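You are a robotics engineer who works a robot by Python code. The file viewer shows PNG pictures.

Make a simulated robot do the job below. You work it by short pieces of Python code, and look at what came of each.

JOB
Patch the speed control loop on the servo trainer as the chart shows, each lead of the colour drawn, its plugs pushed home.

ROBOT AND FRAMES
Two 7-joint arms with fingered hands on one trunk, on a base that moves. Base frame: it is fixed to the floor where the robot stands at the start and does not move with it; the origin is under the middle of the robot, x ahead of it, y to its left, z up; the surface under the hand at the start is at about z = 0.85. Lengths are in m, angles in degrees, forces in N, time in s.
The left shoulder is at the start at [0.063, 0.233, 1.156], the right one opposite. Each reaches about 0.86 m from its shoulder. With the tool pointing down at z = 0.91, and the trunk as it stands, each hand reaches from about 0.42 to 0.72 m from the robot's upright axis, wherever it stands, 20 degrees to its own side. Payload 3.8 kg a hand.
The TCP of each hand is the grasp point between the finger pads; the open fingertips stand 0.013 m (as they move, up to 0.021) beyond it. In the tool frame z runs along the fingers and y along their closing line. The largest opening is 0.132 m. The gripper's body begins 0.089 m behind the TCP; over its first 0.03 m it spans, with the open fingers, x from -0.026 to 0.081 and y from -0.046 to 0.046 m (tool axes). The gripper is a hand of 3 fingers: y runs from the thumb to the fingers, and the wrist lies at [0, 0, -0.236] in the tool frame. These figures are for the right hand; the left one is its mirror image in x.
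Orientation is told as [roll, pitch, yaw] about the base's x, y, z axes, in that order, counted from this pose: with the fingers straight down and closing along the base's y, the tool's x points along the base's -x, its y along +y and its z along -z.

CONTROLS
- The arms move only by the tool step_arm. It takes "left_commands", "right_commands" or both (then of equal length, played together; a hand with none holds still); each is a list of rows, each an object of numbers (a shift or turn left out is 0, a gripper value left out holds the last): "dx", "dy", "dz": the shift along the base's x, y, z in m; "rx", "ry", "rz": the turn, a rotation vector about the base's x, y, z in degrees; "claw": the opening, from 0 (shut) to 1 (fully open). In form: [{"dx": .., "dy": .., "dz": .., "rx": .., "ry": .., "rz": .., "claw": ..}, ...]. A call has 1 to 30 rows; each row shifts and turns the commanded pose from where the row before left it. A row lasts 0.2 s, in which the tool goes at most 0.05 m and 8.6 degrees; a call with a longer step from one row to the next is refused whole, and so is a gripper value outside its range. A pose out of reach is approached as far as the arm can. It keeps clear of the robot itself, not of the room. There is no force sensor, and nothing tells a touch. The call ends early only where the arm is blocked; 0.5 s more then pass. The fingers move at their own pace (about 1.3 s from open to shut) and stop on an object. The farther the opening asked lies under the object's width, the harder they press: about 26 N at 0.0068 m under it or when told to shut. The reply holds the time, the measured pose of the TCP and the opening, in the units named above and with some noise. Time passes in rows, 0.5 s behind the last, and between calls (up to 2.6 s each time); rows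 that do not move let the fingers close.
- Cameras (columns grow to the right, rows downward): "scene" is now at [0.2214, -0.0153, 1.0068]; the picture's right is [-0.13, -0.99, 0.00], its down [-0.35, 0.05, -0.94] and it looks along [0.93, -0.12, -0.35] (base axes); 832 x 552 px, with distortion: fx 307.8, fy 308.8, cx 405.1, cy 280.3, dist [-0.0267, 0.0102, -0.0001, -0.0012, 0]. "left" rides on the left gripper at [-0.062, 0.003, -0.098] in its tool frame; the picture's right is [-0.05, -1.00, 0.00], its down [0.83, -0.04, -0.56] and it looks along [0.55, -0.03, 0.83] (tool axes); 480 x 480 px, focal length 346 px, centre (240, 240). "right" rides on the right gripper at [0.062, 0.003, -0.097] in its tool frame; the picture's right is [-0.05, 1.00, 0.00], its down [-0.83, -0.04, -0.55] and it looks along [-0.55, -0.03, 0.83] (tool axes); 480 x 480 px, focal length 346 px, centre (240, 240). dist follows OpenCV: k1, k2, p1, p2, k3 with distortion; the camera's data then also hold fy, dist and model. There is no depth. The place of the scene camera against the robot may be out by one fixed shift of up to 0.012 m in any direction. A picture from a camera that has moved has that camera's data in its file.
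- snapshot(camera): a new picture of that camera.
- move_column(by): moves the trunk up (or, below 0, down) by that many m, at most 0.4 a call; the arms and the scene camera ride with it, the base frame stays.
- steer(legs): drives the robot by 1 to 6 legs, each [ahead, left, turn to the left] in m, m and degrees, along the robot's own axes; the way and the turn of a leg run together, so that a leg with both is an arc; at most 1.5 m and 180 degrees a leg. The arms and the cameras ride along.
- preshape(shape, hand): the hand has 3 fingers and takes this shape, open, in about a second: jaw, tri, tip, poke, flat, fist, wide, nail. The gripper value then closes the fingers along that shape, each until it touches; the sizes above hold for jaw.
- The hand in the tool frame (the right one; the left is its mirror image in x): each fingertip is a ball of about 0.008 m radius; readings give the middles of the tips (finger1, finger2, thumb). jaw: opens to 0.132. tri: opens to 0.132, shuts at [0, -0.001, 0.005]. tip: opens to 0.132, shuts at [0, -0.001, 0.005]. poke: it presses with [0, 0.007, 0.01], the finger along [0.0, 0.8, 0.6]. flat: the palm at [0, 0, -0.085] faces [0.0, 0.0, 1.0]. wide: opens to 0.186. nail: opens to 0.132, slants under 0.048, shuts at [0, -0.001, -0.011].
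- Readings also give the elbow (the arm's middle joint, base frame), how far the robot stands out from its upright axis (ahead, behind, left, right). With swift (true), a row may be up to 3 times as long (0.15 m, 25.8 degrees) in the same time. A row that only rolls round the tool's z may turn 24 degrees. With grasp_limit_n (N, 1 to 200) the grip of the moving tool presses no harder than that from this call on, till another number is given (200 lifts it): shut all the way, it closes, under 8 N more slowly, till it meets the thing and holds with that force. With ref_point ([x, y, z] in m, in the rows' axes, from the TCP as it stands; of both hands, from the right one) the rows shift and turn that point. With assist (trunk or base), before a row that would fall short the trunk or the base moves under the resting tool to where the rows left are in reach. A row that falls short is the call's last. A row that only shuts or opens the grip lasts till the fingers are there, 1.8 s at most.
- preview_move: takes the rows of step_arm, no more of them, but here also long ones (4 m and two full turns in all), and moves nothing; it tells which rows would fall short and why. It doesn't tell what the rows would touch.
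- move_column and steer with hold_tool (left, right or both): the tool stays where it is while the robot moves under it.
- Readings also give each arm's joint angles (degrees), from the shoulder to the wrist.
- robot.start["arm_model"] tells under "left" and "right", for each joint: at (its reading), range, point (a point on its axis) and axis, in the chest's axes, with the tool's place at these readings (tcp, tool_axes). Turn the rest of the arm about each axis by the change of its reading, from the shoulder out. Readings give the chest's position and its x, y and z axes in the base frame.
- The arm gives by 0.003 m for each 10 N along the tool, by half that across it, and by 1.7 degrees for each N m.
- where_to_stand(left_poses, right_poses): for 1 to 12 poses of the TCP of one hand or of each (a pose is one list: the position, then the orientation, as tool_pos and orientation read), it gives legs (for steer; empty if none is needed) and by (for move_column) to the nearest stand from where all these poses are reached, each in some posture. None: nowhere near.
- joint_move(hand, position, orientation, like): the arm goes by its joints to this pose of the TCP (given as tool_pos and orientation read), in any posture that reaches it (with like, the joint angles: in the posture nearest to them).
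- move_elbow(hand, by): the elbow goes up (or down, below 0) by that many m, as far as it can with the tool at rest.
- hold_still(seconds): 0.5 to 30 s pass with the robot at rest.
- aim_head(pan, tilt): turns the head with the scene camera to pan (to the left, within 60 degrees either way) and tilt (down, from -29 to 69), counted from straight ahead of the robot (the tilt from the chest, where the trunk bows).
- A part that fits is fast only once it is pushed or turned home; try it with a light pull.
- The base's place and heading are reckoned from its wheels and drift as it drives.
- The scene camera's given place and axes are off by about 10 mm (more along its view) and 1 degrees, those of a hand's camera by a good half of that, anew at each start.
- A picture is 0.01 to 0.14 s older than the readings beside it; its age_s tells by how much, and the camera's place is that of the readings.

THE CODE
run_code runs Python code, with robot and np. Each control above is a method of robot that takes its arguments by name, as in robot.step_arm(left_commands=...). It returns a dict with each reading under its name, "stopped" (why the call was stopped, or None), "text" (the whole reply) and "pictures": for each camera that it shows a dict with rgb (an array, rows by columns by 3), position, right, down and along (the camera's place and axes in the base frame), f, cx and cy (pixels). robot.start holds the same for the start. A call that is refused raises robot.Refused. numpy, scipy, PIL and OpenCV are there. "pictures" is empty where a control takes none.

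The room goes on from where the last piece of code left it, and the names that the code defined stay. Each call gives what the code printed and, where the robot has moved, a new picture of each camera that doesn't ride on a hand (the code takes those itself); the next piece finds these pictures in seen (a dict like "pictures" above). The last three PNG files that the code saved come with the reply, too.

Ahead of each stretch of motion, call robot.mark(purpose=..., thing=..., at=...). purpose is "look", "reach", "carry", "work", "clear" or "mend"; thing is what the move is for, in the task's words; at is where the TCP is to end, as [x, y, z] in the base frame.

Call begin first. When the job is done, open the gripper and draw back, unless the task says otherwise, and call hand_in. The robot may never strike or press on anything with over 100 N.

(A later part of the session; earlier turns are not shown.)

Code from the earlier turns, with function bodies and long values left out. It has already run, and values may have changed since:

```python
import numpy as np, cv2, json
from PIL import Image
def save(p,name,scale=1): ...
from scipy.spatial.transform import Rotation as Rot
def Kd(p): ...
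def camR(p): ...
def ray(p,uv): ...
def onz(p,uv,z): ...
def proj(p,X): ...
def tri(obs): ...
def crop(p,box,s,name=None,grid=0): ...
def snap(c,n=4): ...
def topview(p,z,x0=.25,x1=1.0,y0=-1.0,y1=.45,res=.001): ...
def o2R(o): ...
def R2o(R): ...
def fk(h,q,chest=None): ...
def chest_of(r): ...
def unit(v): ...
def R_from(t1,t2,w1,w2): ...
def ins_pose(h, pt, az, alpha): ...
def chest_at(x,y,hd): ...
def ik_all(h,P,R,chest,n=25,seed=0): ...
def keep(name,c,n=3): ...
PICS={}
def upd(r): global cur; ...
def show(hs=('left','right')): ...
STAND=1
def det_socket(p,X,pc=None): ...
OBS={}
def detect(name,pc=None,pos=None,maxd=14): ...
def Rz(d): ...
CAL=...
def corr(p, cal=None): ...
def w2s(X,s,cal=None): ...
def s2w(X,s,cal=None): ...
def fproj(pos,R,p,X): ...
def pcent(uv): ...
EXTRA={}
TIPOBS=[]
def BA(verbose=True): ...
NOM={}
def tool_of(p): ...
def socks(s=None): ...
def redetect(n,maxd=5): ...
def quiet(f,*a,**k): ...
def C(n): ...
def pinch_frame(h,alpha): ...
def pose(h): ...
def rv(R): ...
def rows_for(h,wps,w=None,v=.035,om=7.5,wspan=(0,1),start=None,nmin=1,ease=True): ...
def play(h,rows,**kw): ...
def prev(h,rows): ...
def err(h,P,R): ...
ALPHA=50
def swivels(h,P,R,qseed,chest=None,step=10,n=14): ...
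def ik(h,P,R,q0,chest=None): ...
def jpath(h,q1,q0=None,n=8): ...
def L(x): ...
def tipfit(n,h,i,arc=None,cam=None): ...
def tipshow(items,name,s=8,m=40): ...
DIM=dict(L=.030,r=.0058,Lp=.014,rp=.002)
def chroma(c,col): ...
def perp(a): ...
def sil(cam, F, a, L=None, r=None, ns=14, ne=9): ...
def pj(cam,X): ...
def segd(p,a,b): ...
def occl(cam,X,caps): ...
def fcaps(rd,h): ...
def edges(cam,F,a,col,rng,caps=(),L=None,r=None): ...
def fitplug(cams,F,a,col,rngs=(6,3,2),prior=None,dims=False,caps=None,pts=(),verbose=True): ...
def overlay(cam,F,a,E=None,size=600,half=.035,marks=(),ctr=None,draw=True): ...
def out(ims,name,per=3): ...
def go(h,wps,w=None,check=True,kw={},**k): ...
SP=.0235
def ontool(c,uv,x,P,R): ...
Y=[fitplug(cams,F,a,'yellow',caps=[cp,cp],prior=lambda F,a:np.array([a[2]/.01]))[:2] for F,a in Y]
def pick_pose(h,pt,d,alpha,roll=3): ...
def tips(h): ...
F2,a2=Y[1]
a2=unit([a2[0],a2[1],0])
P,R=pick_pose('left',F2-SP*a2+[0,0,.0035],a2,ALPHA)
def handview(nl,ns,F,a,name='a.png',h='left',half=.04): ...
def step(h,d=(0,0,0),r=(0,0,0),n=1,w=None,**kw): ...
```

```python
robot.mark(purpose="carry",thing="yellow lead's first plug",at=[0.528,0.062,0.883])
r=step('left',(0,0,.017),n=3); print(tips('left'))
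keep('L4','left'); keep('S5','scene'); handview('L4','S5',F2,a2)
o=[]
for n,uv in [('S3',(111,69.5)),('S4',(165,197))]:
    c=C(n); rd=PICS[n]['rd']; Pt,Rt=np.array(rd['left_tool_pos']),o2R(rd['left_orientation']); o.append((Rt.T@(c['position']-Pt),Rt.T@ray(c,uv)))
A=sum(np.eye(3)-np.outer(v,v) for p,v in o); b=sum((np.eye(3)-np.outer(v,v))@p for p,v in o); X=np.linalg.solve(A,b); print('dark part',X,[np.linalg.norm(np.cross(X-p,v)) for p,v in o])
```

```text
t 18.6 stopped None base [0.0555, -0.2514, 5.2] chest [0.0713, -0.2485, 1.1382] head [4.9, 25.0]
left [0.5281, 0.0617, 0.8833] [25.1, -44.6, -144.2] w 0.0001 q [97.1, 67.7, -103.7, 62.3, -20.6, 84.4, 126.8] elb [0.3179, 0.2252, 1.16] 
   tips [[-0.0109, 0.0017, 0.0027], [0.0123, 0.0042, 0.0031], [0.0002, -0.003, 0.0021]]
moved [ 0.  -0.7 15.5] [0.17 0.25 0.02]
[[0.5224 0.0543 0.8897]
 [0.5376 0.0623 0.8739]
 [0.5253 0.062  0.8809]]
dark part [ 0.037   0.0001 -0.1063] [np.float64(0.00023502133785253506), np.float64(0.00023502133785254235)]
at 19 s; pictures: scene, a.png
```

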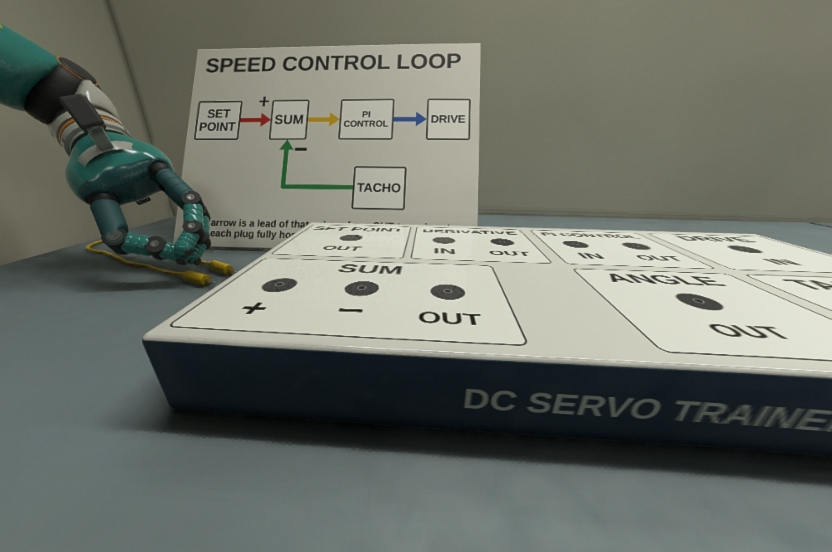

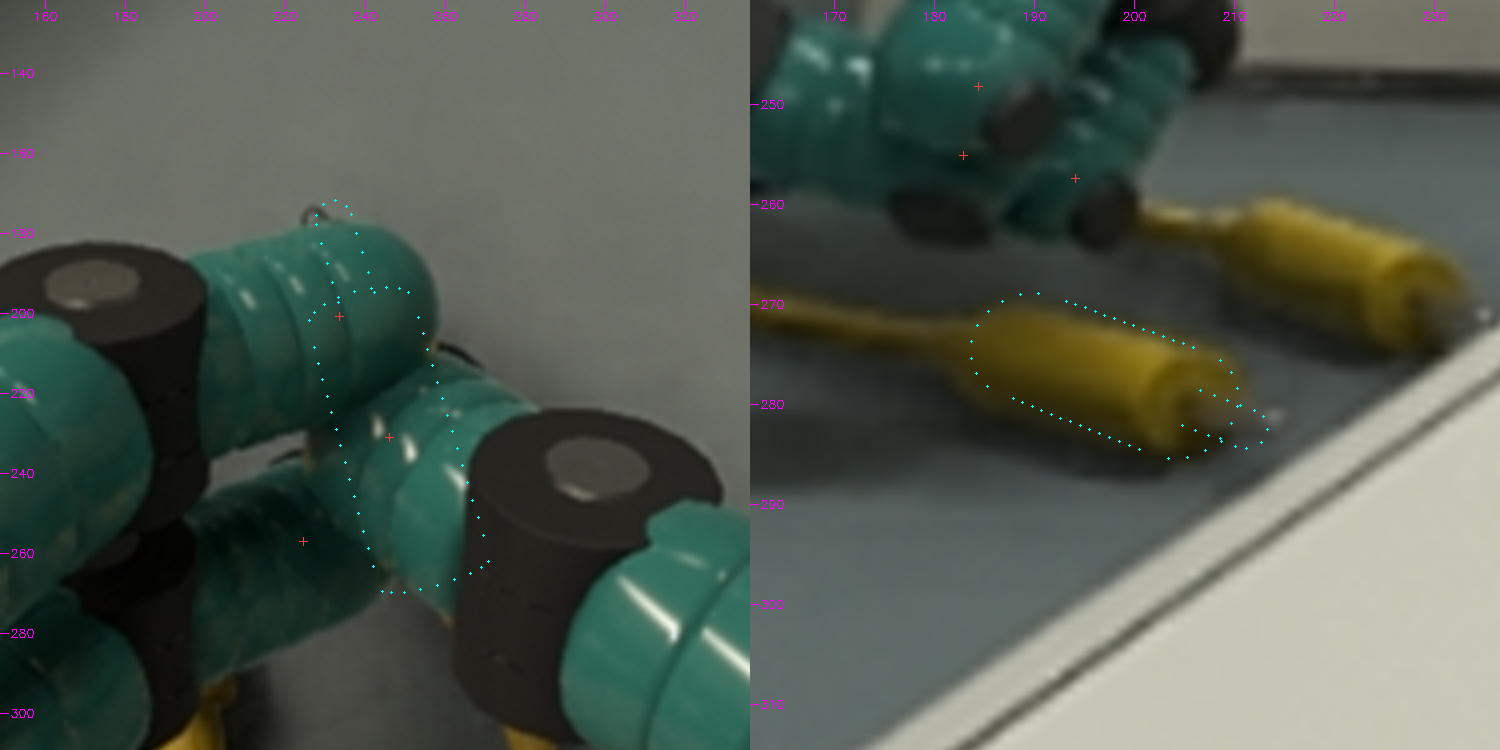

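```python
def jaw_frame(h,alpha):
    s=-1 if h=='right' else 1; al=np.radians(alpha)
    a=np.array([s*np.cos(al),0,np.sin(al)]); dn=np.array([-s*np.sin(al),0,np.cos(al)])
    return np.array([0,-.0005,.0047]),np.array([0,1.,0]),a,dn
pinch_frame=jaw_frame
def ins_pose(h,pt,az,alpha):
    pc,c,a,dn=jaw_frame(h,alpha)
    R=R_from(a,[0,0,1.],[0,0,-1],[np.cos(np.radians(az)),np.sin(np.radians(az)),0]); return np.array(pt)-R@pc,R
def pick_pose(h,pt,d,alpha,roll=3):
    pc,c,a,dn=jaw_frame(h,alpha); d=unit([d[0],d[1],0]); R=R_from(a,dn,d,[0,0,-1]); best=None
    for sg in(1,-1):   # thumb side lower
        R2=Rot.from_rotvec(d*np.radians(roll)*sg).as_matrix()@R
        if best is None or (R2@c)[2]>(best@c)[2]: best=R2
    return np.array(pt)-best@pc,best
ALPHA=10; SK=socks(); ch=chest_of(cur)
for nm,(P,R) in dict(pick=pick_pose('left',F2-.019*a2+[0,0,.004],a2,ALPHA),hover=pick_pose('left',F2-.019*a2+[0,0,.06],a2,ALPHA),
  so45=ins_pose('left',SK['sumo']+[0,0,.021],-45,ALPHA),so70=ins_pose('left',SK['sumo']+[0,0,.021],-70,ALPHA),pi70=ins_pose('left',SK['pii']+[0,0,.021],-72,ALPHA)).items():
    print(nm,P,R2o(R).round(1),'wrist',P-.236*R[:,2])
    for m,q,e in ik_all('left',P,R,ch,14)[:5]: print('   ',round(m),q.round(),e)
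```

```text
pick [0.5274 0.0582 0.8654] [ 3.  10.  70.9] wrist [0.5526 0.0927 1.0975]
    45 [ 108.   71. -102.   93.  -66.   68.   11.] [0.3087 0.2263 1.2077]
    30 [ 83.  70. -65.  92. -82.  85.  16.] [0.2962 0.2439 1.1265]
    30 [ 83.  69. -65.  92. -82.  85.  16.] [0.2962 0.2439 1.1262]
    28 [ 80.  69. -61.  92. -84.  87.  16.] [0.2953 0.2438 1.1163]
    9 [  71.   64.  -45.   92.   89.  -96. -163.] [0.2925 0.2384 1.0748]
hover [0.5274 0.0582 0.9214] [ 3.  10.  70.9] wrist [0.5526 0.0927 1.1535]
    36 [105.  74. -88.  93. -69.  79.  14.] [0.2961 0.2374 1.2061]
    19 [ 81.  69. -52.  93. -83.  96.  18.] [0.2962 0.2437 1.125 ]
    18 [ 80.  68. -51.  93. -83.  97.  18.] [0.2964 0.2432 1.1205]
    16 [ 78.  67. -48.  93. -85.  99.  18.] [0.2969 0.2419 1.1119]
    7 [  99.   74.  -80.   93.  108.  -83. -165.] [0.2955 0.2413 1.1889]
so45 [ 0.4519 -0.2083  0.9221] [  0. -80. -45.] wrist [ 0.2875 -0.044   0.9631]
    6 [  5. -10.  -7. 138.  44. -67.  45.] [ 0.0276 -0.0704  0.8172]
    6 [  5.  -9.  -8. 138.  44. -66.  46.] [ 0.0277 -0.063   0.8157]
    6 [   5.  -10.   -7.  138. -136.   67. -135.] [ 0.0276 -0.0693  0.817 ]
    5 [ 13.  22. -22. 139.  34. -43.  79.] [0.0663 0.1038 0.8259]
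    5 [ 16.  30. -27. 139.  28. -39.  90.] [0.085  0.1398 0.8412]
so70 [ 0.4537 -0.2074  0.9221] [  0. -80. -70.] wrist [0.3742 0.011  0.9631]
    20 [ 22.  -0.   5. 124.  71. -84.  39.] [ 0.1181 -0.0105  0.8099]
    20 [ 22.  -1.   5. 124.  71. -84.  39.] [ 0.1181 -0.0107  0.8099]
    20 [  23.   26.  -12.  124.  -98.   56. -134.] [0.1277 0.1276 0.8398]
    19 [ 27.  39. -21. 125.  87. -42.  48.] [0.1456 0.1838 0.8766]
    19 [  34.   53.  -34.  125.  -86.   26. -133.] [0.1755 0.2329 0.9333]
pi70 [ 0.5785 -0.3198  0.9221] [  0. -80. -72.] wrist [ 0.5067 -0.0987  0.9631]
    42 [ 49.  19. -26.  95.  82. -46.  43.] [0.2712 0.0653 0.878 ]
    35 [  50.   19.  -26.   95.  -98.   46. -137.] [0.2715 0.0659 0.8784]
    34 [  62.   36.  -49.   95.  -78.   24. -138.] [0.3147 0.1305 0.9486]
    34 [ 46.  11. -17.  95.  75. -55.  41.] [0.2552 0.0265 0.8598]
    34 [  62.   36.  -50.   95.  -77.   23. -138.] [0.3169 0.1325 0.9527]
at 19 s; pictures: none, as the robot has not moved
```

```python
Ph,Rh=pick_pose('left',F2-.019*a2+[0,0,.05],a2,ALPHA)
q1=ik('left',Ph,Rh,[106,73,-92,93,-68,76,13]); print(q1)
Pl,Rl=pose('left'); q0=ik('left',Pl+[-.01,0,.04],Rl,cur['left_joint angles']); jpath('left',q1,q0)
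Pi,Ri=ins_pose('left',SK['sumo']+[0,0,.045],-65,ALPHA)
swivels('left',Pi,Ri,[34,53,-34,125,-86,26,-133],step=15,n=12)
print(); swivels('left',Pi,Ri,[34,53,-34,125,94,-26,47],step=15,n=12)
```

```text
[106.2552  73.9948 -91.9873  93.347  -67.7533  76.5731  13.039 ]
0.00 tcp [0.518 0.062 0.923] wrist [0.581 0.231 1.076] elbow [0.302 0.237 1.183]
0.12 tcp [0.511 0.059 0.917] wrist [0.581 0.213 1.082] elbow [0.302 0.236 1.186]
0.25 tcp [0.507 0.058 0.912] wrist [0.58  0.195 1.09 ] elbow [0.302 0.236 1.19 ]
0.38 tcp [0.505 0.058 0.908] wrist [0.579 0.178 1.098] elbow [0.301 0.236 1.193]
0.50 tcp [0.505 0.058 0.905] wrist [0.576 0.16  1.106] elbow [0.301 0.236 1.196]
0.62 tcp [0.507 0.059 0.904] wrist [0.571 0.143 1.115] elbow [0.3   0.236 1.2  ]
0.75 tcp [0.512 0.059 0.904] wrist [0.566 0.126 1.124] elbow [0.299 0.235 1.203]
0.88 tcp [0.519 0.059 0.907] wrist [0.56  0.109 1.134] elbow [0.299 0.235 1.206]
1.00 tcp [0.527 0.058 0.911] wrist [0.553 0.093 1.144] elbow [0.298 0.235 1.21 ]
  -6 [  29.  -30.   25.  131. -128.  110. -151.] [ 0.143 -0.162  0.856] 0.0000
   0 [  25.  -22.   18.  131. -123.  102. -146.] [ 0.132 -0.125  0.835] 0.0000
   9 [  23.  -14.   12.  131. -119.   94. -141.] [ 0.122 -0.082  0.82 ] 0.0000
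  13 [  21.   -5.    6.  131. -115.   86. -136.] [ 0.116 -0.035  0.811] 0.0000
  13 [  21.    4.    1.  130. -112.   77. -132.] [0.114 0.015 0.81 ] 0.0000
  13 [  21.   14.   -5.  130. -110.   67. -129.] [0.116 0.064 0.817] 0.0000
  13 [  22.   23.  -10.  131. -108.   58. -125.] [0.123 0.112 0.832] 0.0000
  13 [  24.   32.  -15.  131. -106.   48. -121.] [0.134 0.155 0.855] 0.0000
  13 [  27.   41.  -21.  131. -105.   39. -117.] [0.147 0.192 0.883] 0.0000
  12 [  31.   49.  -28.  131. -106.   30. -113.] [0.163 0.222 0.915] 0.0000
  12 [  36.   56.  -35.  131. -108.   22. -107.] [0.18  0.243 0.948] 0.0000
  12 [  40.   61.  -42.  132. -112.   15. -100.] [0.194 0.255 0.976] 0.0000
  12 [  44.   64.  -47.  132. -120.   11.  -91.] [0.205 0.262 0.996] 0.0000
  12 [  47.   66.  -51.  132. -129.    9.  -81.] [0.212 0.265 1.009] 0.0000
  11 [  50.   67.  -54.  132. -139.    7.  -70.] [0.217 0.267 1.018] 0.0000
  11 [  51.   68.  -56.  132. -149.    6.  -60.] [0.221 0.268 1.025] 0.0000
   5 [  53.   68.  -58.  132. -159.    6.  -49.] [0.224 0.269 1.031] 0.0000
  -5 [  54.   69.  -59.  132. -169.    5.  -38.] [0.226 0.269 1.035] 0.0000

  -6 [  29.  -30.   25.  131.   52. -110.   29.] [ 0.143 -0.162  0.856] 0.0000
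   0 [  25.  -22.   18.  131.   57. -102.   34.] [ 0.132 -0.125  0.835] 0.0000
   9 [ 23. -14.  12. 131.  61. -94.  39.] [ 0.122 -0.082  0.82 ] 0.0000
  13 [ 21.  -5.   6. 130.  65. -86.  44.] [ 0.116 -0.035  0.811] 0.0000
  13 [ 21.   4.   1. 130.  68. -77.  48.] [0.114 0.015 0.81 ] 0.0000
  13 [ 21.  14.  -5. 130.  70. -67.  51.] [0.116 0.064 0.817] 0.0000
  13 [ 22.  23. -10. 131.  72. -58.  55.] [0.123 0.112 0.832] 0.0000
  13 [ 24.  32. -15. 131.  74. -48.  59.] [0.133 0.155 0.855] 0.0000
  13 [ 27.  41. -21. 131.  75. -39.  63.] [0.147 0.192 0.883] 0.0000
  12 [ 31.  49. -28. 131.  74. -30.  67.] [0.163 0.221 0.915] 0.0000
  12 [ 36.  56. -35. 131.  72. -22.  73.] [0.18  0.243 0.948] 0.0000
  12 [ 40.  61. -42. 132.  68. -15.  80.] [0.194 0.255 0.976] 0.0000
  12 [ 44.  64. -47. 132.  60. -11.  89.] [0.205 0.262 0.996] 0.0000
  12 [ 47.  66. -51. 132.  51.  -9.  99.] [0.212 0.265 1.009] 0.0000
  11 [ 50.  67. -54. 132.  41.  -7. 110.] [0.217 0.267 1.018] 0.0000
  11 [ 51.  68. -56. 132.  31.  -6. 120.] [0.221 0.268 1.025] 0.0000
  11 [ 53.  68. -58. 132.  21.  -6. 131.] [0.224 0.269 1.031] 0.0000
  11 [ 54.  69. -59. 132.  11.  -5. 142.] [0.226 0.269 1.035] 0.0000
  11 [ 55.  69. -61. 132.   0.  -5. 152.] [0.229 0.269 1.04 ] 0.0000
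   9 [ 56.  70. -62. 132. -10.  -5. 163.] [0.231 0.27  1.044] 0.0000
  -1 [ 58.  70. -64. 132. -20.  -6. 174.] [0.234 0.27  1.049] 0.0000
 -12 [ 59.  71. -66. 132. -30.  -6. 184.] [0.237 0.27  1.054] 0.0000
at 19 s; pictures: none, as the robot has not moved
```

```python
robot.mark(purpose="mend",thing="yellow lead's first plug",at=L(Ph))
r=step('left',(-.008,0,.045),n=3,w=.022)
Ph,Rh=pick_pose('left',F2-.019*a2+[0,0,.055],a2,ALPHA); q1=ik('left',Ph,Rh,q1)
r=upd(robot.joint_move(hand='left',position=L(Ph),orientation=L(R2o(Rh)),like=L(q1))); show(['left']); err('left',Ph,Rh)
save(keep('L5','left'),'a.png',2); keep('S6','scene'); crop(PICS['S6'],(60,80,300,320),4,'b.png',20)
redetect('L5'); quiet(redetect,'S6')
```

```text
t 19.6 stopped None base [0.0555, -0.2514, 5.2] chest [0.0711, -0.2485, 1.1382] head [4.9, 25.0]
left [0.5191, 0.0626, 0.9289] [25.1, -44.6, -144.2] w 0.0209 q [101.6, 72.6, -103.1, 68.2, -21.4, 85.4, 131.1] elb [0.2997, 0.2369, 1.1878] 
   tips [[-0.0115, 0.0174, 0.0054], [0.0118, 0.0189, 0.0052], [-0.0001, -0.0205, 0.0043]]
moved [-9.   0.9 45.6] [0. 0. 0.]
t 22.6 stopped None base [0.0555, -0.2514, 5.2] chest [0.0712, -0.2486, 1.1385] head [4.9, 25.0]
left [0.5281, 0.0579, 0.9174] [3.0, 10.1, 70.6] w 0.0212 q [104.3, 74.1, -88.4, 93.5, -68.8, 78.6, 13.5] elb [0.2954, 0.2334, 1.2055] 
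   tips [[-0.0119, 0.0184, 0.0046], [0.0118, 0.0189, 0.0052], [-0.0001, -0.0205, 0.0043]]
err mm [ 0.7 -0.3  1. ] deg [-0.12 -0.01 -0.33]
L5 sump [193.85 396.55] d 4.4 a 0.88
L5 summ [226.79 423.57] d 3.6 a 0.87
L5 sumo [251.79 444.58] d 3.2 a 0.89
at 23 s; pictures: scene, a.png, b.png
```

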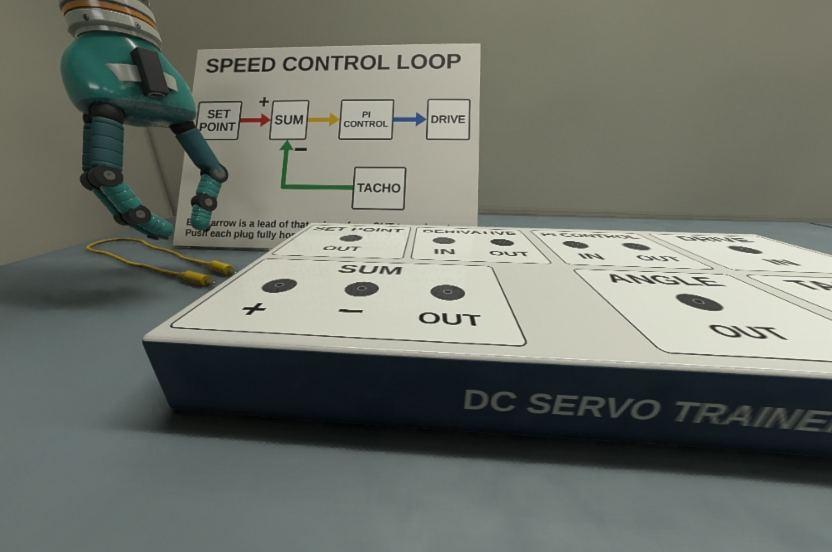

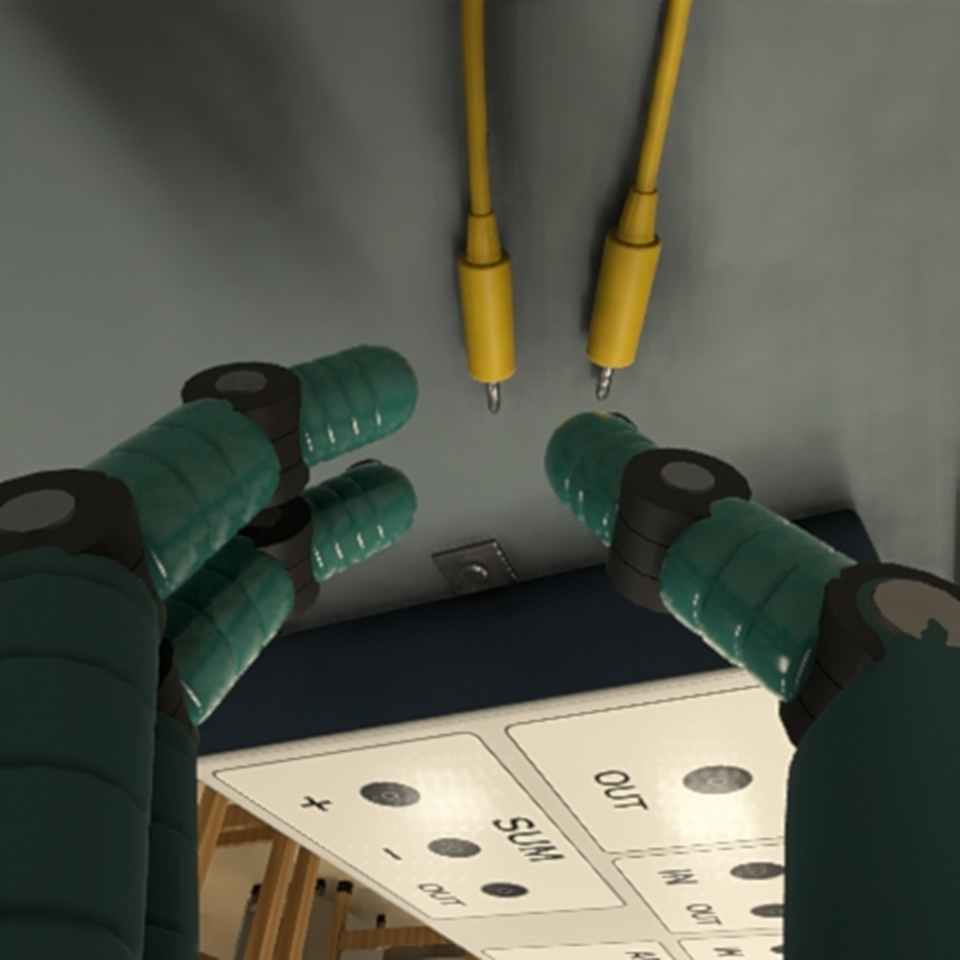

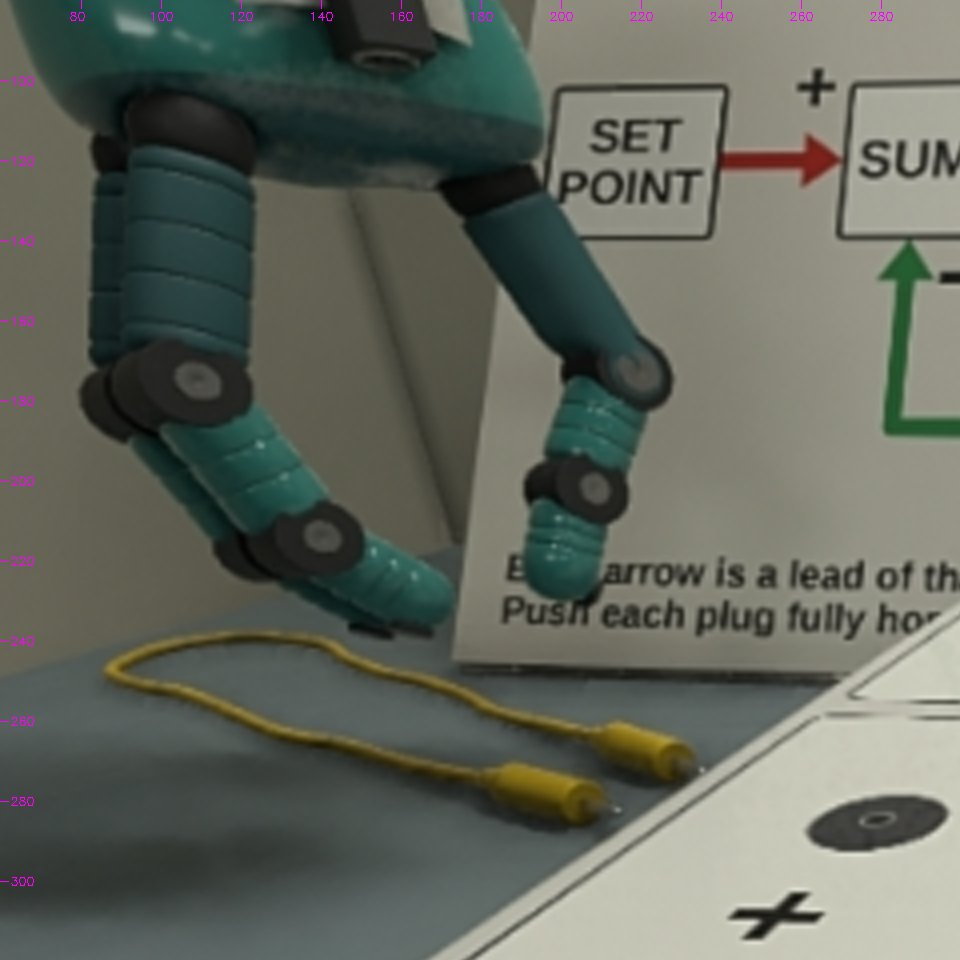

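```python
BA()
cams=[C('L5'),C('S6')]; ims=[]; Y=[]
for uvF,uvB in [((306,178),(319,121)),((245.5,185),(242.5,131))]:
    F=onz(cams[0],uvF,.8565); a=F-onz(cams[0],uvB,.8565); print(F,np.linalg.norm(a))
    F,a,E=fitplug(cams,F,a,'yellow',prior=lambda F,a:np.array([a[2]/.01])); ims+=[overlay(c,F,a,e,500) for c,e in zip(cams,E)]; Y.append((F,a))
out(ims,'a.png',2)
Pl,Rl=pose('left'); cl,c=cams
for nm,uv,x in [('f k2',(120,190.5),-.0205),('f k1',(18,255),-.0215),('t k2',(344,238),-.0095),('t k1',(457,304),-.011)]: print(nm,ontool(cl,uv,x,Pl,Rl))
for nm,uv,x in [('f k2',(140,213.5),.0205),('f k1',(109,174),.0215),('t k2',(208,201.5),.0095),('t k1',(218,173),.011),('nail2 tip',(167.5,237.5),.012),('nail2 back',(157,235.5),.012),('nail1 tip',(157.5,238),-.012)]: print(nm,ontool(c,uv,x,Pl,Rl))
im=crop(PICS['S6'],(110,180,230,260),12,None,10)
for t in cur['left_fingertips']:
    X=Pl+Rl@np.array(t); v=unit(X-c['position']); u,w=perp(v)
    for an in np.linspace(0,6.28,40):
        q=pj(c,X+.008*(np.cos(an)*u+np.sin(an)*w))[0]; cv2.circle(im,(int((q[0]-110+.5)*12),int((q[1]-180+.5)*12)),1,(255,0,255),-1)
Image.fromarray(im).save('b.png')
```

```text
scene [ -2.3419   8.8173   0.5117  10.6661 -10.0584  -7.8435   6.8635  -0.7755  -3.9611] +- [1.  4.5 1.9 0.8 2.5 1.  1.2 1.3 4.7]
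left [-0.9802 -0.5076 -0.7948  0.1563  4.4778 16.1259] +- [0.6 0.5 1.5 1.7 2.4 2. ]
right [-1.2761 -0.1718 -5.4156 -1.3363  3.0225  3.732 ] +- [2.2 2.5 2.5 5.2 4.8 3.5]
stands {0: array([0., 0., 0.]), 1: array([ 2.5, -1.6, -0.3])} z 0.8984494886787672 [0.001  0.0009 0.0014]
{'S0': 0.12, 'S1': 0.15, 'R0': 0.06, 'S2': 0.1, 'L1': 0.17, 'L2': 0.12, 'S3': 0.07, 'S4': 0.08, 'L5': 0.35, 'S6': 0.07, 'y1F:L2': 0.5, 'y1F:L3': 0.37, 'y1F:S0': 0.29, 'y1F:S4': 0.28, 'tip0:L3': 2.2, 'tip1:L3': 0.97, 'tip2:L3': 1.23}
y1F [0.5464 0.0368 0.8551] [0.001  0.0009 0.0015]
[0.5521 0.035  0.8565] 0.0289682263077979
F [0.5516 0.0344 0.854 ] a [-0.3401 -0.9403 -0.0129] dims [0.0296 0.0058] n [37, 37] rms 0.50 sd mm [0.11 0.2  0.31] deg [0.5 0.8]
[0.5225 0.039  0.8565] 0.028681573407573144
F [0.5222 0.0383 0.8543] a [-0.2329 -0.9725 -0.0053] dims [0.0296 0.0058] n [38, 38] rms 0.41 sd mm [0.1  0.14 0.18] deg [0.3 0.5]
f k2 [-0.0205  0.0343 -0.007 ]
f k1 [-0.0215  0.0454 -0.0395]
t k2 [-0.0095 -0.0304 -0.0112]
t k1 [-0.011  -0.0482 -0.0397]
f k2 [ 0.0205  0.0356 -0.0078]
f k1 [ 0.0215  0.0467 -0.0401]
t k2 [ 0.0095 -0.0283 -0.0123]
t k1 [ 0.011  -0.0459 -0.0397]
nail2 tip [0.012  0.0185 0.016 ]
nail2 back [0.012  0.0261 0.0127]
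nail1 tip [-0.012   0.0178  0.016 ]
at 23 s; pictures: a.png, b.png
```

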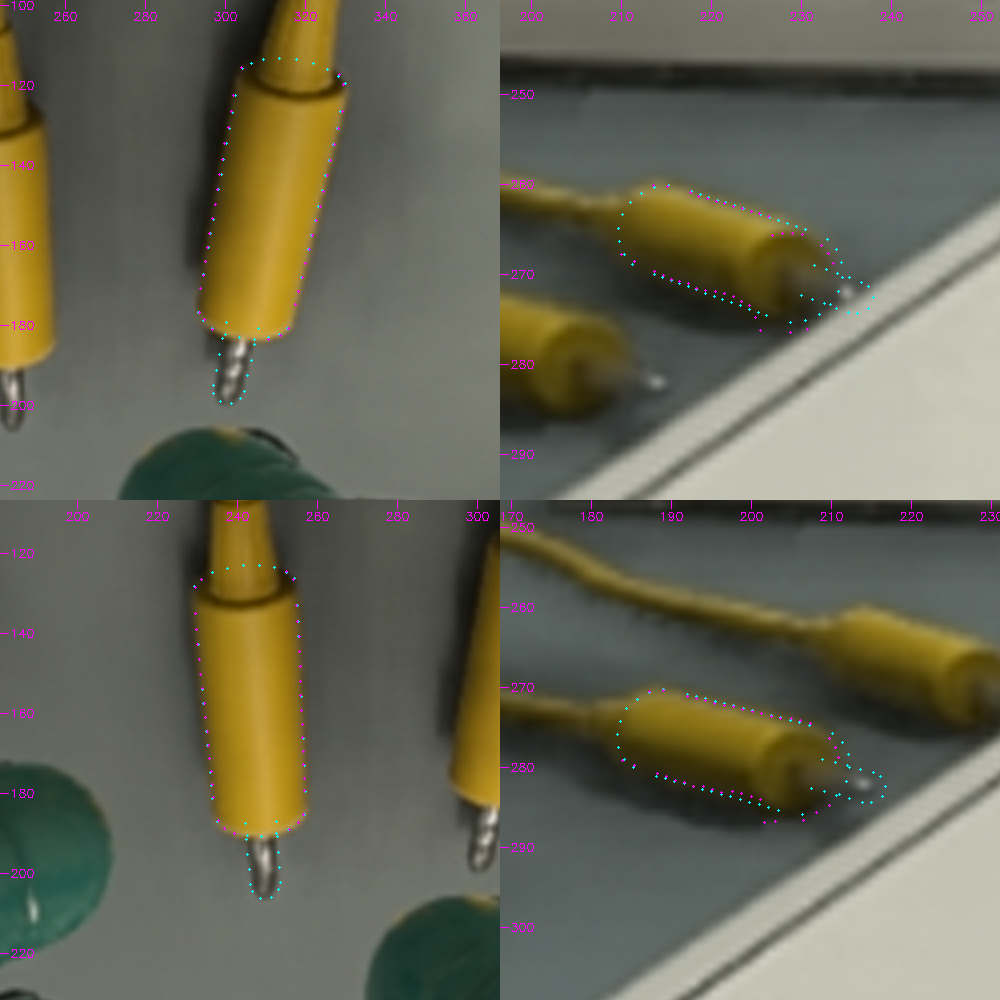

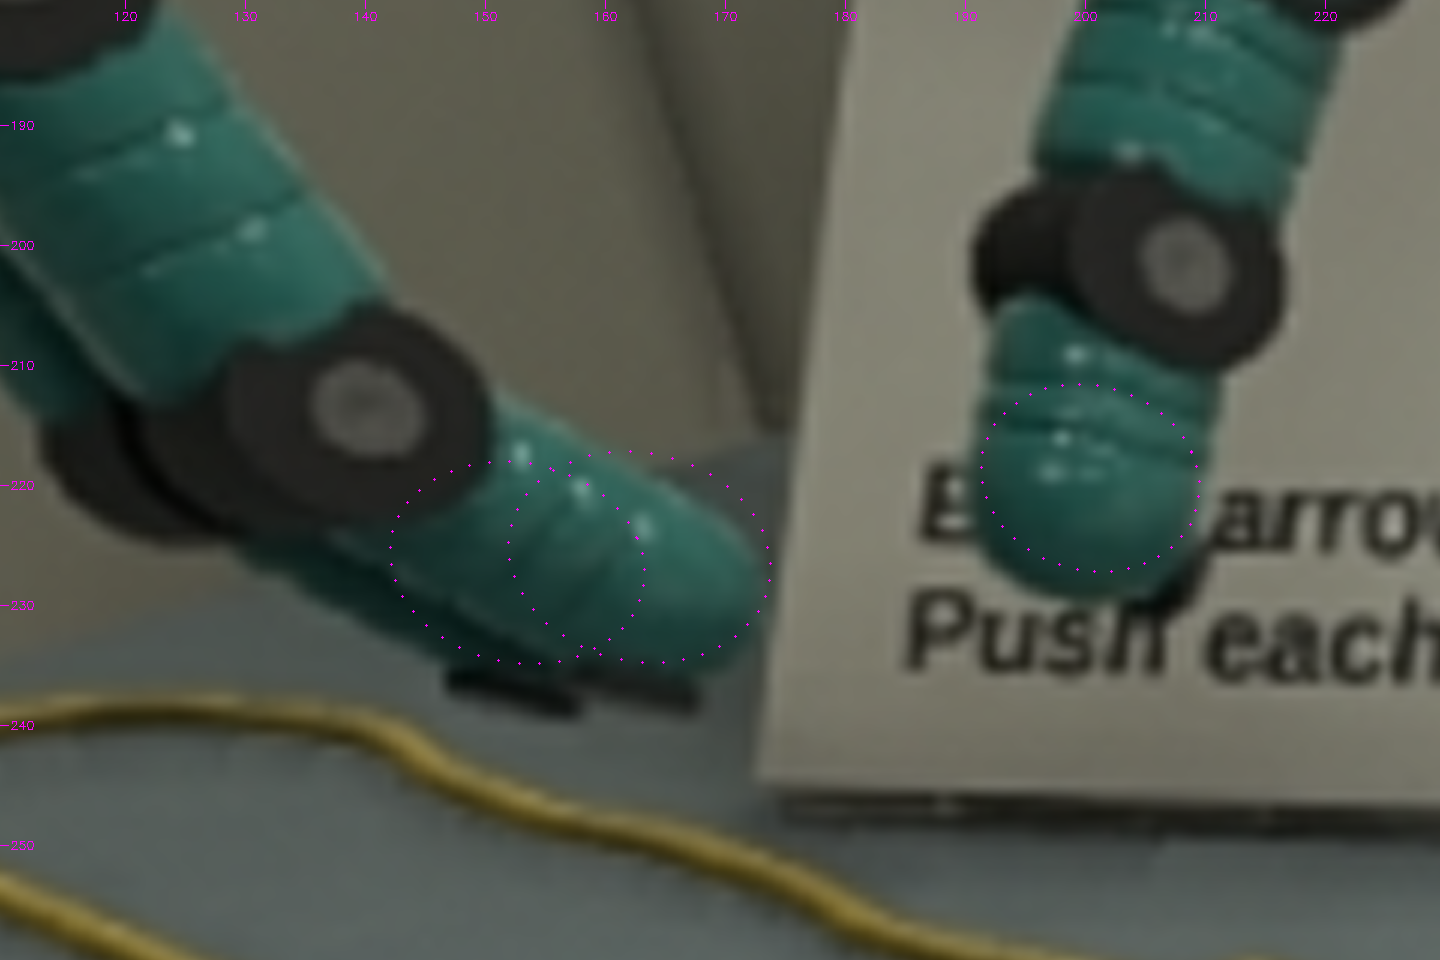

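```python
F2,a2=Y[1]; a2=unit([a2[0],a2[1],0]); SP=.0205; ROLL=7
pt=F2-SP*a2; pt[2]=.8625
P,R=pick_pose('left',pt,a2,ALPHA,ROLL)
lat=unit(R[:,1]*[1,1,0]); P=P+lat*.0008
robot.mark(purpose="reach",thing="yellow lead's first plug",at=L(P))
r=go('left',[(P+[0,0,.02],R),(P,R)],w=.0165,v=.009,wspan=(0,.15))
print(tips('left'))
keep('L6','left'); keep('S7','scene'); handview('L6','S7',F2,a2)
```

```text
t 24.3 stopped None base [0.0555, -0.2514, 5.2] chest [0.071, -0.2486, 1.1386] head [4.9, 25.0]
left [0.5272, 0.0587, 0.8676] [7.0, 9.5, 77.9] w 0.017 q [100.1, 70.4, -90.4, 90.0, -70.1, 76.0, 18.8] elb [0.3128, 0.2299, 1.1817] 
   tips [[-0.0123, 0.0164, 0.0051], [0.0124, 0.0162, 0.0048], [0.0004, -0.0175, 0.004]]
err mm [ 0.7 -0.5  0.4] deg [ 0.39 -0.19  0.15]
[[0.5131 0.0736 0.8625]
 [0.5082 0.0498 0.8669]
 [0.5434 0.0538 0.8616]]
at 24 s; pictures: scene, a.png
```

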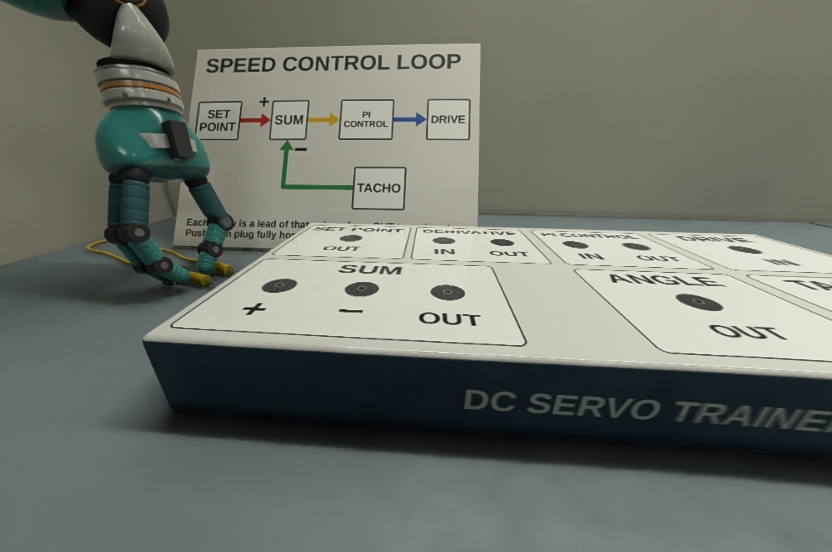

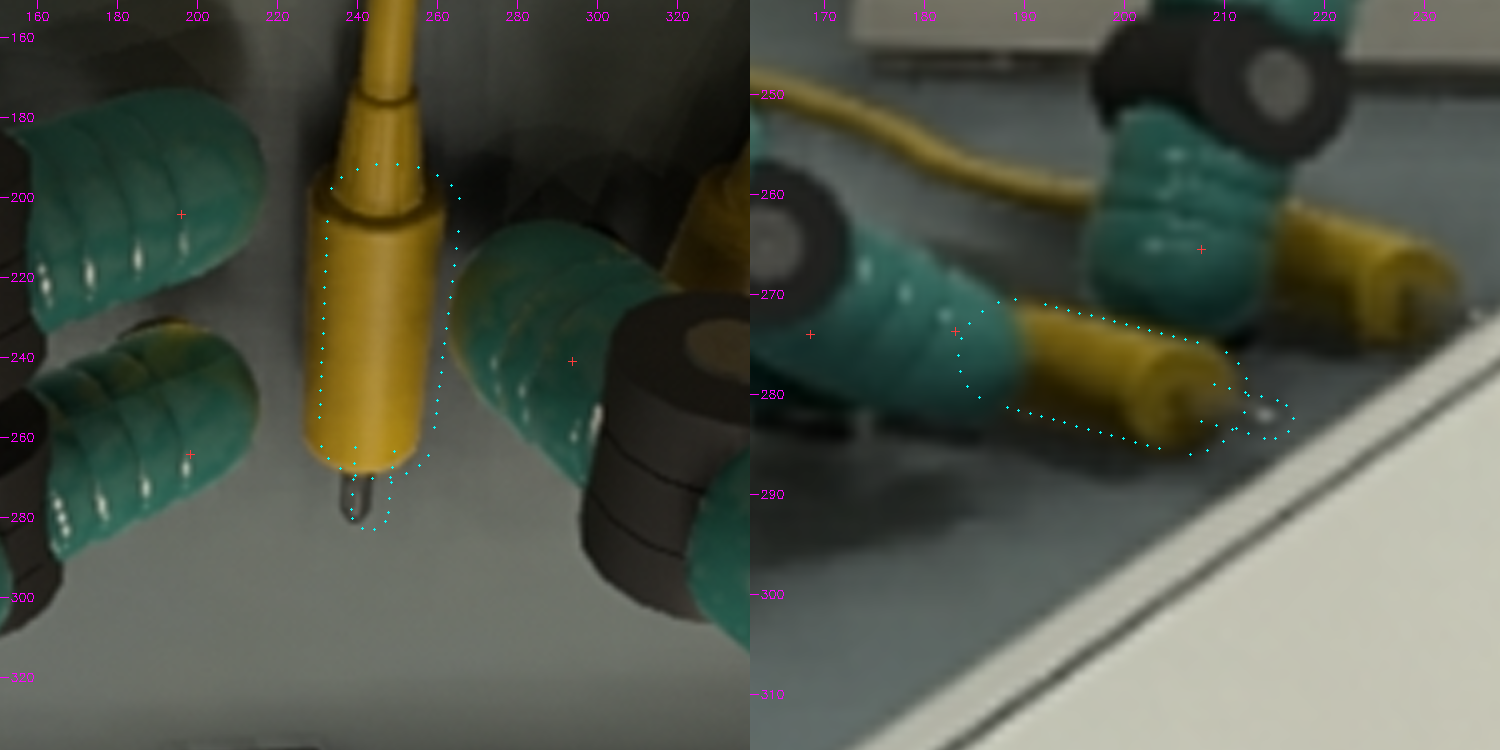

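```python
def tool_of(p):
    h=p['cam']; t,Rc=NOM[h]; R=camR(p)@Rc.T; return np.array(p['position'])-R@t,R
for n in ['L0','L1','L2','L3','L4','L5','L6']:
    p=PICS[n]; Pt,Rt=tool_of(p); print(n,((Pt-np.array(p['rd']['left_tool_pos']))*1e3).round(1),rv(Rt@o2R(p['rd']['left_orientation']).T).round(2),(CAL['pp'].get(n,np.zeros(6))*1e3).round(2))
r=upd(robot.hold_still(seconds=.5)); show(['left'])
p=keep('L6','left'); keep('S7','scene'); Pt,Rt=tool_of(p); print(((Pt-np.array(p['rd']['left_tool_pos']))*1e3).round(1),rv(Rt@o2R(p['rd']['left_orientation']).T).round(2))
handview('L6','S7',F2,a2)
```

```text
L0 [0. 0. 0.] [0. 0. 0.] [0. 0. 0. 0. 0. 0.]
L1 [-1.   0.8  1.6] [ 0.   -0.04 -0.09] [ 0.02 -0.07 -0.06  0.03  0.17 -0.03]
L2 [ 0.1  2.3 -1.2] [-0.08  0.02  0.06] [-0.13  0.09 -0.07  0.07  0.07  0.09]
L3 [-0.5  3.4 -0.2] [-0.06 -0.1  -0.05] [ 0.08 -0.39  0.18  0.09 -0.14  0.01]
L4 [-0.6  3.7 -1. ] [-0.12 -0.07 -0.01] [0. 0. 0. 0. 0. 0.]
L5 [ 1.5 -0.5 -1.2] [ 0.12 -0.05 -0.02] [ 0.01 -0.19  0.21 -0.19 -0.06  0.01]
L6 [ 0.3  2.  -0.6] [ 0.06  0.06 -0.07] [0. 0. 0. 0. 0. 0.]
t 24.8 stopped None base [0.0555, -0.2514, 5.2] chest [0.0709, -0.2487, 1.1386] head [4.9, 25.0]
left [0.5272, 0.0588, 0.8679] [6.9, 9.5, 77.9] w 0.0159 q [100.1, 70.5, -90.3, 90.1, -70.2, 76.0, 18.8] elb [0.3088, 0.2301, 1.1816] 
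   tips [[-0.0123, 0.0164, 0.0051], [0.0124, 0.0162, 0.0048], [0.0004, -0.0175, 0.004]]
[ 0.2  2.1 -0.6] [ 0.05  0.07 -0.1 ]
at 25 s; pictures: scene, a.png
```

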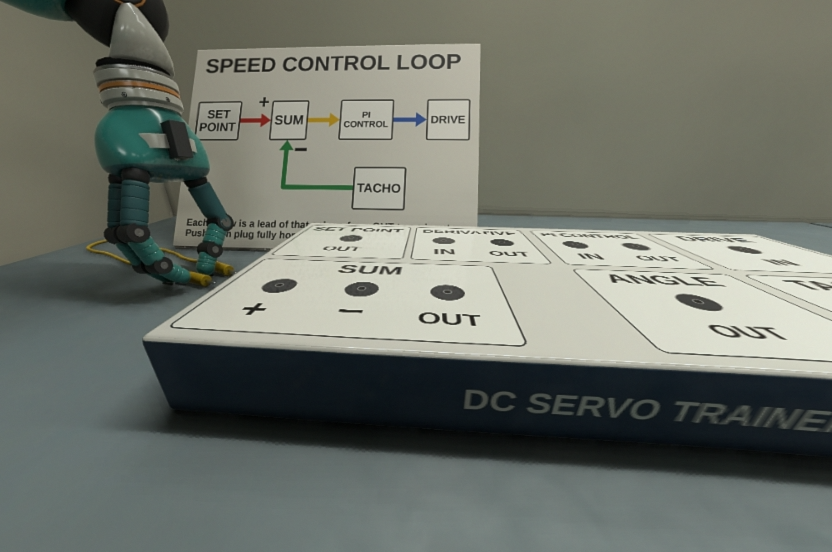

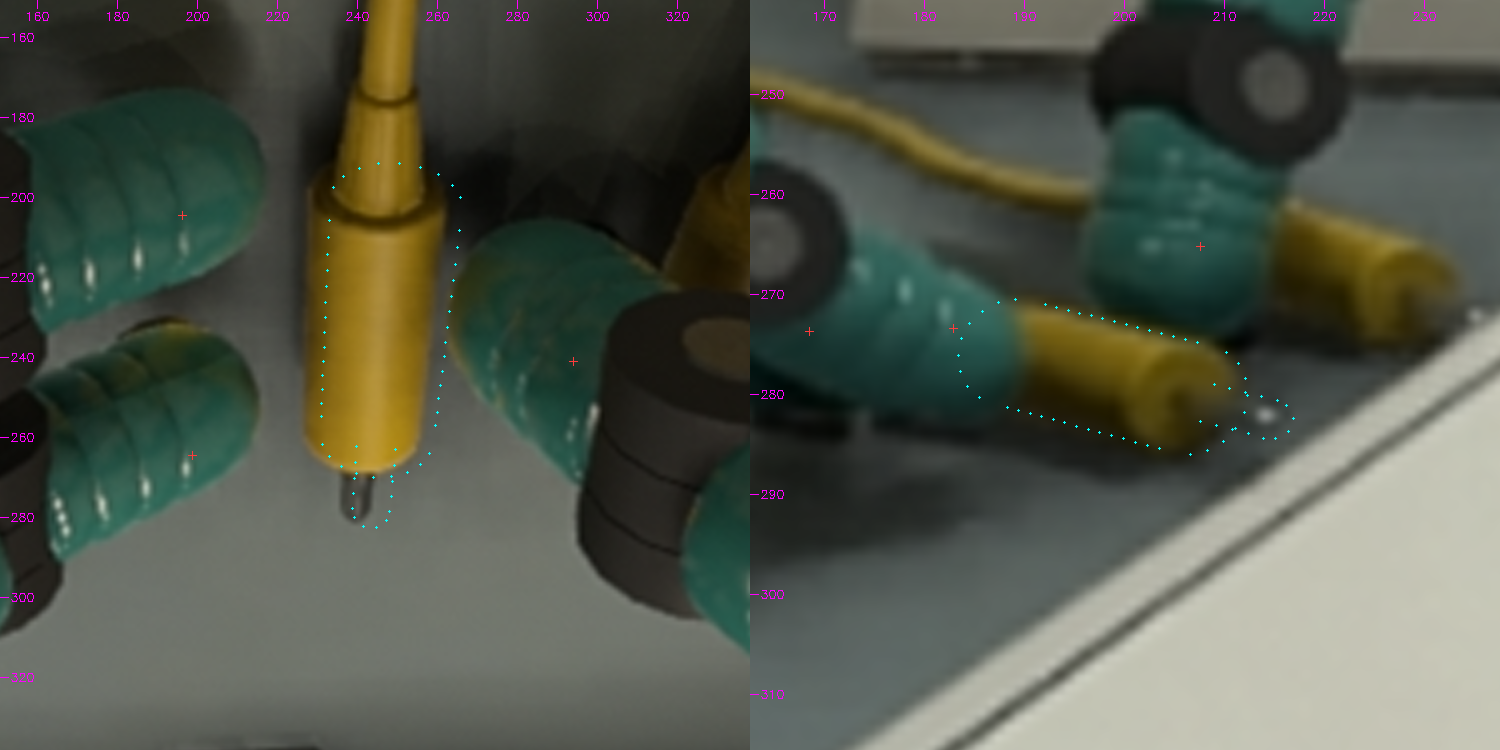

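```python
for i in range(3):
    q=robot.snapshot(camera='left')['pictures']['left']; print(q['position'],q['along'],q['age_s'])
for n in PICS:
    p=PICS[n]; h=p['cam']; rd=p['rd']
    if h=='scene': print(n,p['position'],p['along'],rd['chest position'],rd['head pan, tilt']); continue
    Rt=o2R(rd[h+'_orientation']); Pt=np.array(rd[h+'_tool_pos']); Pf,Rf,_=fk(h,rd[h+'_joint angles'],chest_of(rd))
    print(n,'cam in tool',(Rt.T@(p['position']-Pt)*1e3).round(1),'| fk-reading',((Pf-Pt)*1e3).round(1),rv(Rf@Rt.T).round(2),'| cam in fk tool',(Rf.T@(p['position']-Pf)*1e3).round(1))
```

```text
[0.5511 0.1359 0.9516] [-0.2135 -0.6537 -0.726 ] 0.066
[0.5511 0.1359 0.9516] [-0.2135 -0.6537 -0.726 ] 0.066
[0.5511 0.1359 0.9516] [-0.2135 -0.6537 -0.726 ] 0.066
S0 [ 0.2214 -0.0153  1.0068] [ 0.9271 -0.121  -0.3547] [0.0176, 0.0005, 1.1376] [-7.4, 20.8]
S1 [ 0.1878 -0.0835  1.0064] [ 0.661  -0.6596 -0.3578] [0.0176, 0.0005, 1.1376] [-44.9, 21.0]
R0 cam in tool [ 61.7   3.2 -97.3] | fk-reading [-0.2  0.4  0.2] [-0.05 -0.01 -0.03] | cam in fk tool [ 61.5   2.7 -97.1]
L0 cam in tool [-63.4   4.4 -96.2] | fk-reading [-0.2  0.4 -0.5] [-0.11  0.02  0.03] | cam in fk tool [-63.6   3.8 -96.7]
S2 [ 0.272  -0.2205  0.9982] [ 0.8927  0.1583 -0.4219] [0.0718, -0.2487, 1.1368] [4.9, 25.0]
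R1 cam in tool [ 60.4   3.8 -98. ] | fk-reading [ 1.2 -0.2 -1.5] [-0.05 -0.01 -0.16] | cam in fk tool [ 61.6   3.9 -99.5]
L1 cam in tool [-62.4   5.2 -97.9] | fk-reading [ 0.   0.4 -0.1] [-0.21  0.    0.  ] | cam in fk tool [-62.3   4.5 -98. ]
L2 cam in tool [-61.4   2.9 -97.2] | fk-reading [-0.2 -0.6 -0.9] [-0.03 -0.03  0.05] | cam in fk tool [-61.7   3.1 -98.3]
S3 [ 0.2721 -0.2204  0.9987] [ 0.8927  0.1584 -0.4219] [0.0716, -0.2487, 1.1372] [4.9, 25.0]
S4 [ 0.2721 -0.2204  0.9987] [ 0.8927  0.1585 -0.4219] [0.0716, -0.2487, 1.1372] [4.9, 25.0]
L3 cam in tool [-62.2   1.9 -98.4] | fk-reading [-1.1 -0.4 -0.8] [0.04 0.04 0.01] | cam in fk tool [-61.9   2.7 -99.5]
L4 cam in tool [-61.4   1.3 -98.1] | fk-reading [-1.4 -0.   1.1] [-0.03  0.04 -0.07] | cam in fk tool [-59.9   2.  -97.7]
S5 [ 0.272  -0.2205  0.9982] [ 0.8927  0.1585 -0.4219] [0.0713, -0.2485, 1.1382] [4.9, 25.0]
L5 cam in tool [-63.4   2.7 -95.3] | fk-reading [-1.6 -0.7 -1. ] [ 0.12  0.09 -0.03] | cam in fk tool [-64.5   1.7 -96.5]
S6 [ 0.2721 -0.2205  0.9986] [ 0.8927  0.1585 -0.4219] [0.0712, -0.2486, 1.1385] [4.9, 25.0]
L6 cam in tool [-65.5   4.4 -96. ] | fk-reading [-1.4  0.7 -0.2] [ 0.01 -0.02 -0.02] | cam in fk tool [-65.1   2.9 -96.3]
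S7 [ 0.2719 -0.2206  0.9987] [ 0.8928  0.1585 -0.4217] [0.0709, -0.2487, 1.1386] [4.9, 25.0]
at 25 s; pictures: none, as the robot has not moved
```

```python
NOM['left']=(np.array([-.0622,.003,-.0976]),NOM['left'][1]); NOM['right']=(np.array([.0618,.003,-.0974]),NOM['right'][1])
# refine the nominal camera rotation from all pictures
for h in ['left','right']:
    Rs=[o2R(p['rd'][h+'_orientation']).T@camR(p) for p in PICS.values() if p['cam']==h]; NOM[h]=(NOM[h][0],Rot.from_matrix(Rs).mean().as_matrix())
def pose(h):
    p=robot.snapshot(camera=h)['pictures'][h]; p['cam']=h; return tool_of(p)
def keep(name,c,n=2):
    p=snap(c,n); p['rd']=dict(cur); p['cam']=c; p['stand']=STAND; PICS[name]=p; CAL.get('pp',{}).pop(name,None); OBS.pop(name,None); return p
def fcaps(rd,h):
    Pt,Rt=pose(h); caps=[]
    for i,t in enumerate(rd[h+'_fingertips']):
        t=np.array(t); b=t+(np.array([0,.016,-.013]) if i<2 else np.array([0,-.009,-.016])); b2=b+(np.array([0,.011,-.032]) if i<2 else np.array([0,-.018,-.028]))
        caps+=[(Pt+Rt@t,Pt+Rt@b,.0088),(Pt+Rt@b,Pt+Rt@b2,.011)]
    return caps
def obs_plug(n,F,a,col,caps=()):
    c=C(n); F0,a0=F.copy(),a.copy()
    F,a,E=fitplug([c],F,a,col,caps=[caps],prior=lambda F,a:np.r_[(F-F0)@unit(F0-c['position'])/.001,(a-a0)@unit(F0-c['position'])/.01],verbose=False)
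    return pj(c,np.array([F,F-a*DIM['L']]))
cp=fcaps(cur,'left')
for i,k in enumerate(['y2F','y2B']): EXTRA[k]=[(n,obs_plug(n,F2,a2,'yellow',cp if n=='L6' else ())[i]) for n in ['L5','L6','S6']]
print(EXTRA['y2F'])
del OBS['L5']
TIPOBS[:]=TIPOBS[:3]+[('L6',0,np.array([193,194.])),('L6',1,np.array([193.5,252.])),('L6',2,np.array([287.5,229.]))]
BA()
print({k:(v*1e3).round(2) for k,v in CAL['pp'].items()})
F2,a2,E=fitplug([C('L6'),C('L5'),C('S6')],F2,a2,'yellow',caps=[cp,(),()],prior=lambda F,a:np.array([a[2]/.01]))
print(tips('left')); handview('L6','S7',F2,a2)
```

```text
[('L5', array([245.6056, 183.8743])), ('L6', array([240.9342, 257.9459])), ('S6', array([206.3427, 280.3712]))]
scene [ -2.9872   6.9733  -0.231   10.7552 -15.1246  -9.8532   7.8693  -1.6256  -3.5474] +- [1.  4.3 1.8 0.9 2.7 1.2 1.3 1.3 4.5]
left [-0.5996 -0.2329 -2.8935  0.6309  4.1026 10.4345] +- [0.5 0.5 1.2 2.2 2.5 2.7]
right [ 0.1995  2.1801 -4.5049 -4.6525  5.6138  1.2162] +- [2.4 2.6 2.5 5.3 5.  3.5]
stands {0: array([0., 0., 0.]), 1: array([ 1.4, -1.9, -0. ])} z 0.9009762303577079 [0.001  0.0009 0.0013]
{'S0': 0.14, 'S1': 0.14, 'R0': 0.07, 'S2': 0.1, 'L1': 0.17, 'L2': 0.15, 'S3': 0.06, 'S4': 0.07, 'S6': 0.06, 'y1F:L2': 0.56, 'y1F:L3': 0.16, 'y1F:S0': 0.13, 'y1F:S4': 0.19, 'y2F:L5': 0.45, 'y2F:L6': 0.35, 'y2F:S6': 0.03, 'y2B:L5': 0.53, 'y2B:L6': 0.45, 'y2B:S6': 0.21, 'tip0:L3': 1.17, 'tip1:L3': 0.58, 'tip2:L3': 0.43, 'tip0:L6': 2.16, 'tip1:L6': 0.83, 'tip2:L6': 0.77}
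y1F [0.547  0.0385 0.8574] [0.0009 0.001  0.0014]
y2F [0.5207 0.0424 0.8565] [0.0011 0.0014 0.0012]
y2B [0.5274 0.0711 0.8567] [0.0011 0.0013 0.0013]
{'L1': array([-0.06, -0.08, -0.08, -0.1 ,  0.19, -0.03]), 'L2': array([-0.1 ,  0.13,  0.  ,  0.06,  0.01,  0.15]), 'L3': array([-0.09, -0.14,  0.03,  0.07, -0.02,  0.01]), 'L5': array([-0.64,  0.23, -0.02,  0.06, -0.32, -0.08]), 'L6': array([ 0.32, -0.17,  0.13, -0.1 ,  0.16,  0.01]), 'R0': array([-0.  ,  0.  ,  0.02, -0.03,  0.04,  0.01]), 'S0': array([-0.03, -0.04,  0.01,  0.01,  0.15, -0.04]), 'S1': array([ 0.04,  0.04,  0.04, -0.02, -0.1 , -0.05]), 'S2': array([ 0.01,  0.05, -0.03,  0.04,  0.02,  0.04]), 'S3': array([-0.03, -0.01, -0.01, -0.01, -0.04,  0.02]), 'S4': array([-0.01, -0.04,  0.01,  0.01,  0.05,  0.01]), 'S6': array([ 0.05, -0.01, -0.03, -0.01, -0.12,  0.  ])}
F [0.5221 0.0405 0.8565] a [-0.2305 -0.973  -0.0098] dims [0.0296 0.0058] n [35, 38, 38] rms 0.45 sd mm [0.08 0.15 0.18] deg [0.2 0.5]
[[0.5121 0.077  0.8609]
 [0.5072 0.0532 0.8652]
 [0.5424 0.0572 0.86  ]]
at 25 s; pictures: a.png
```

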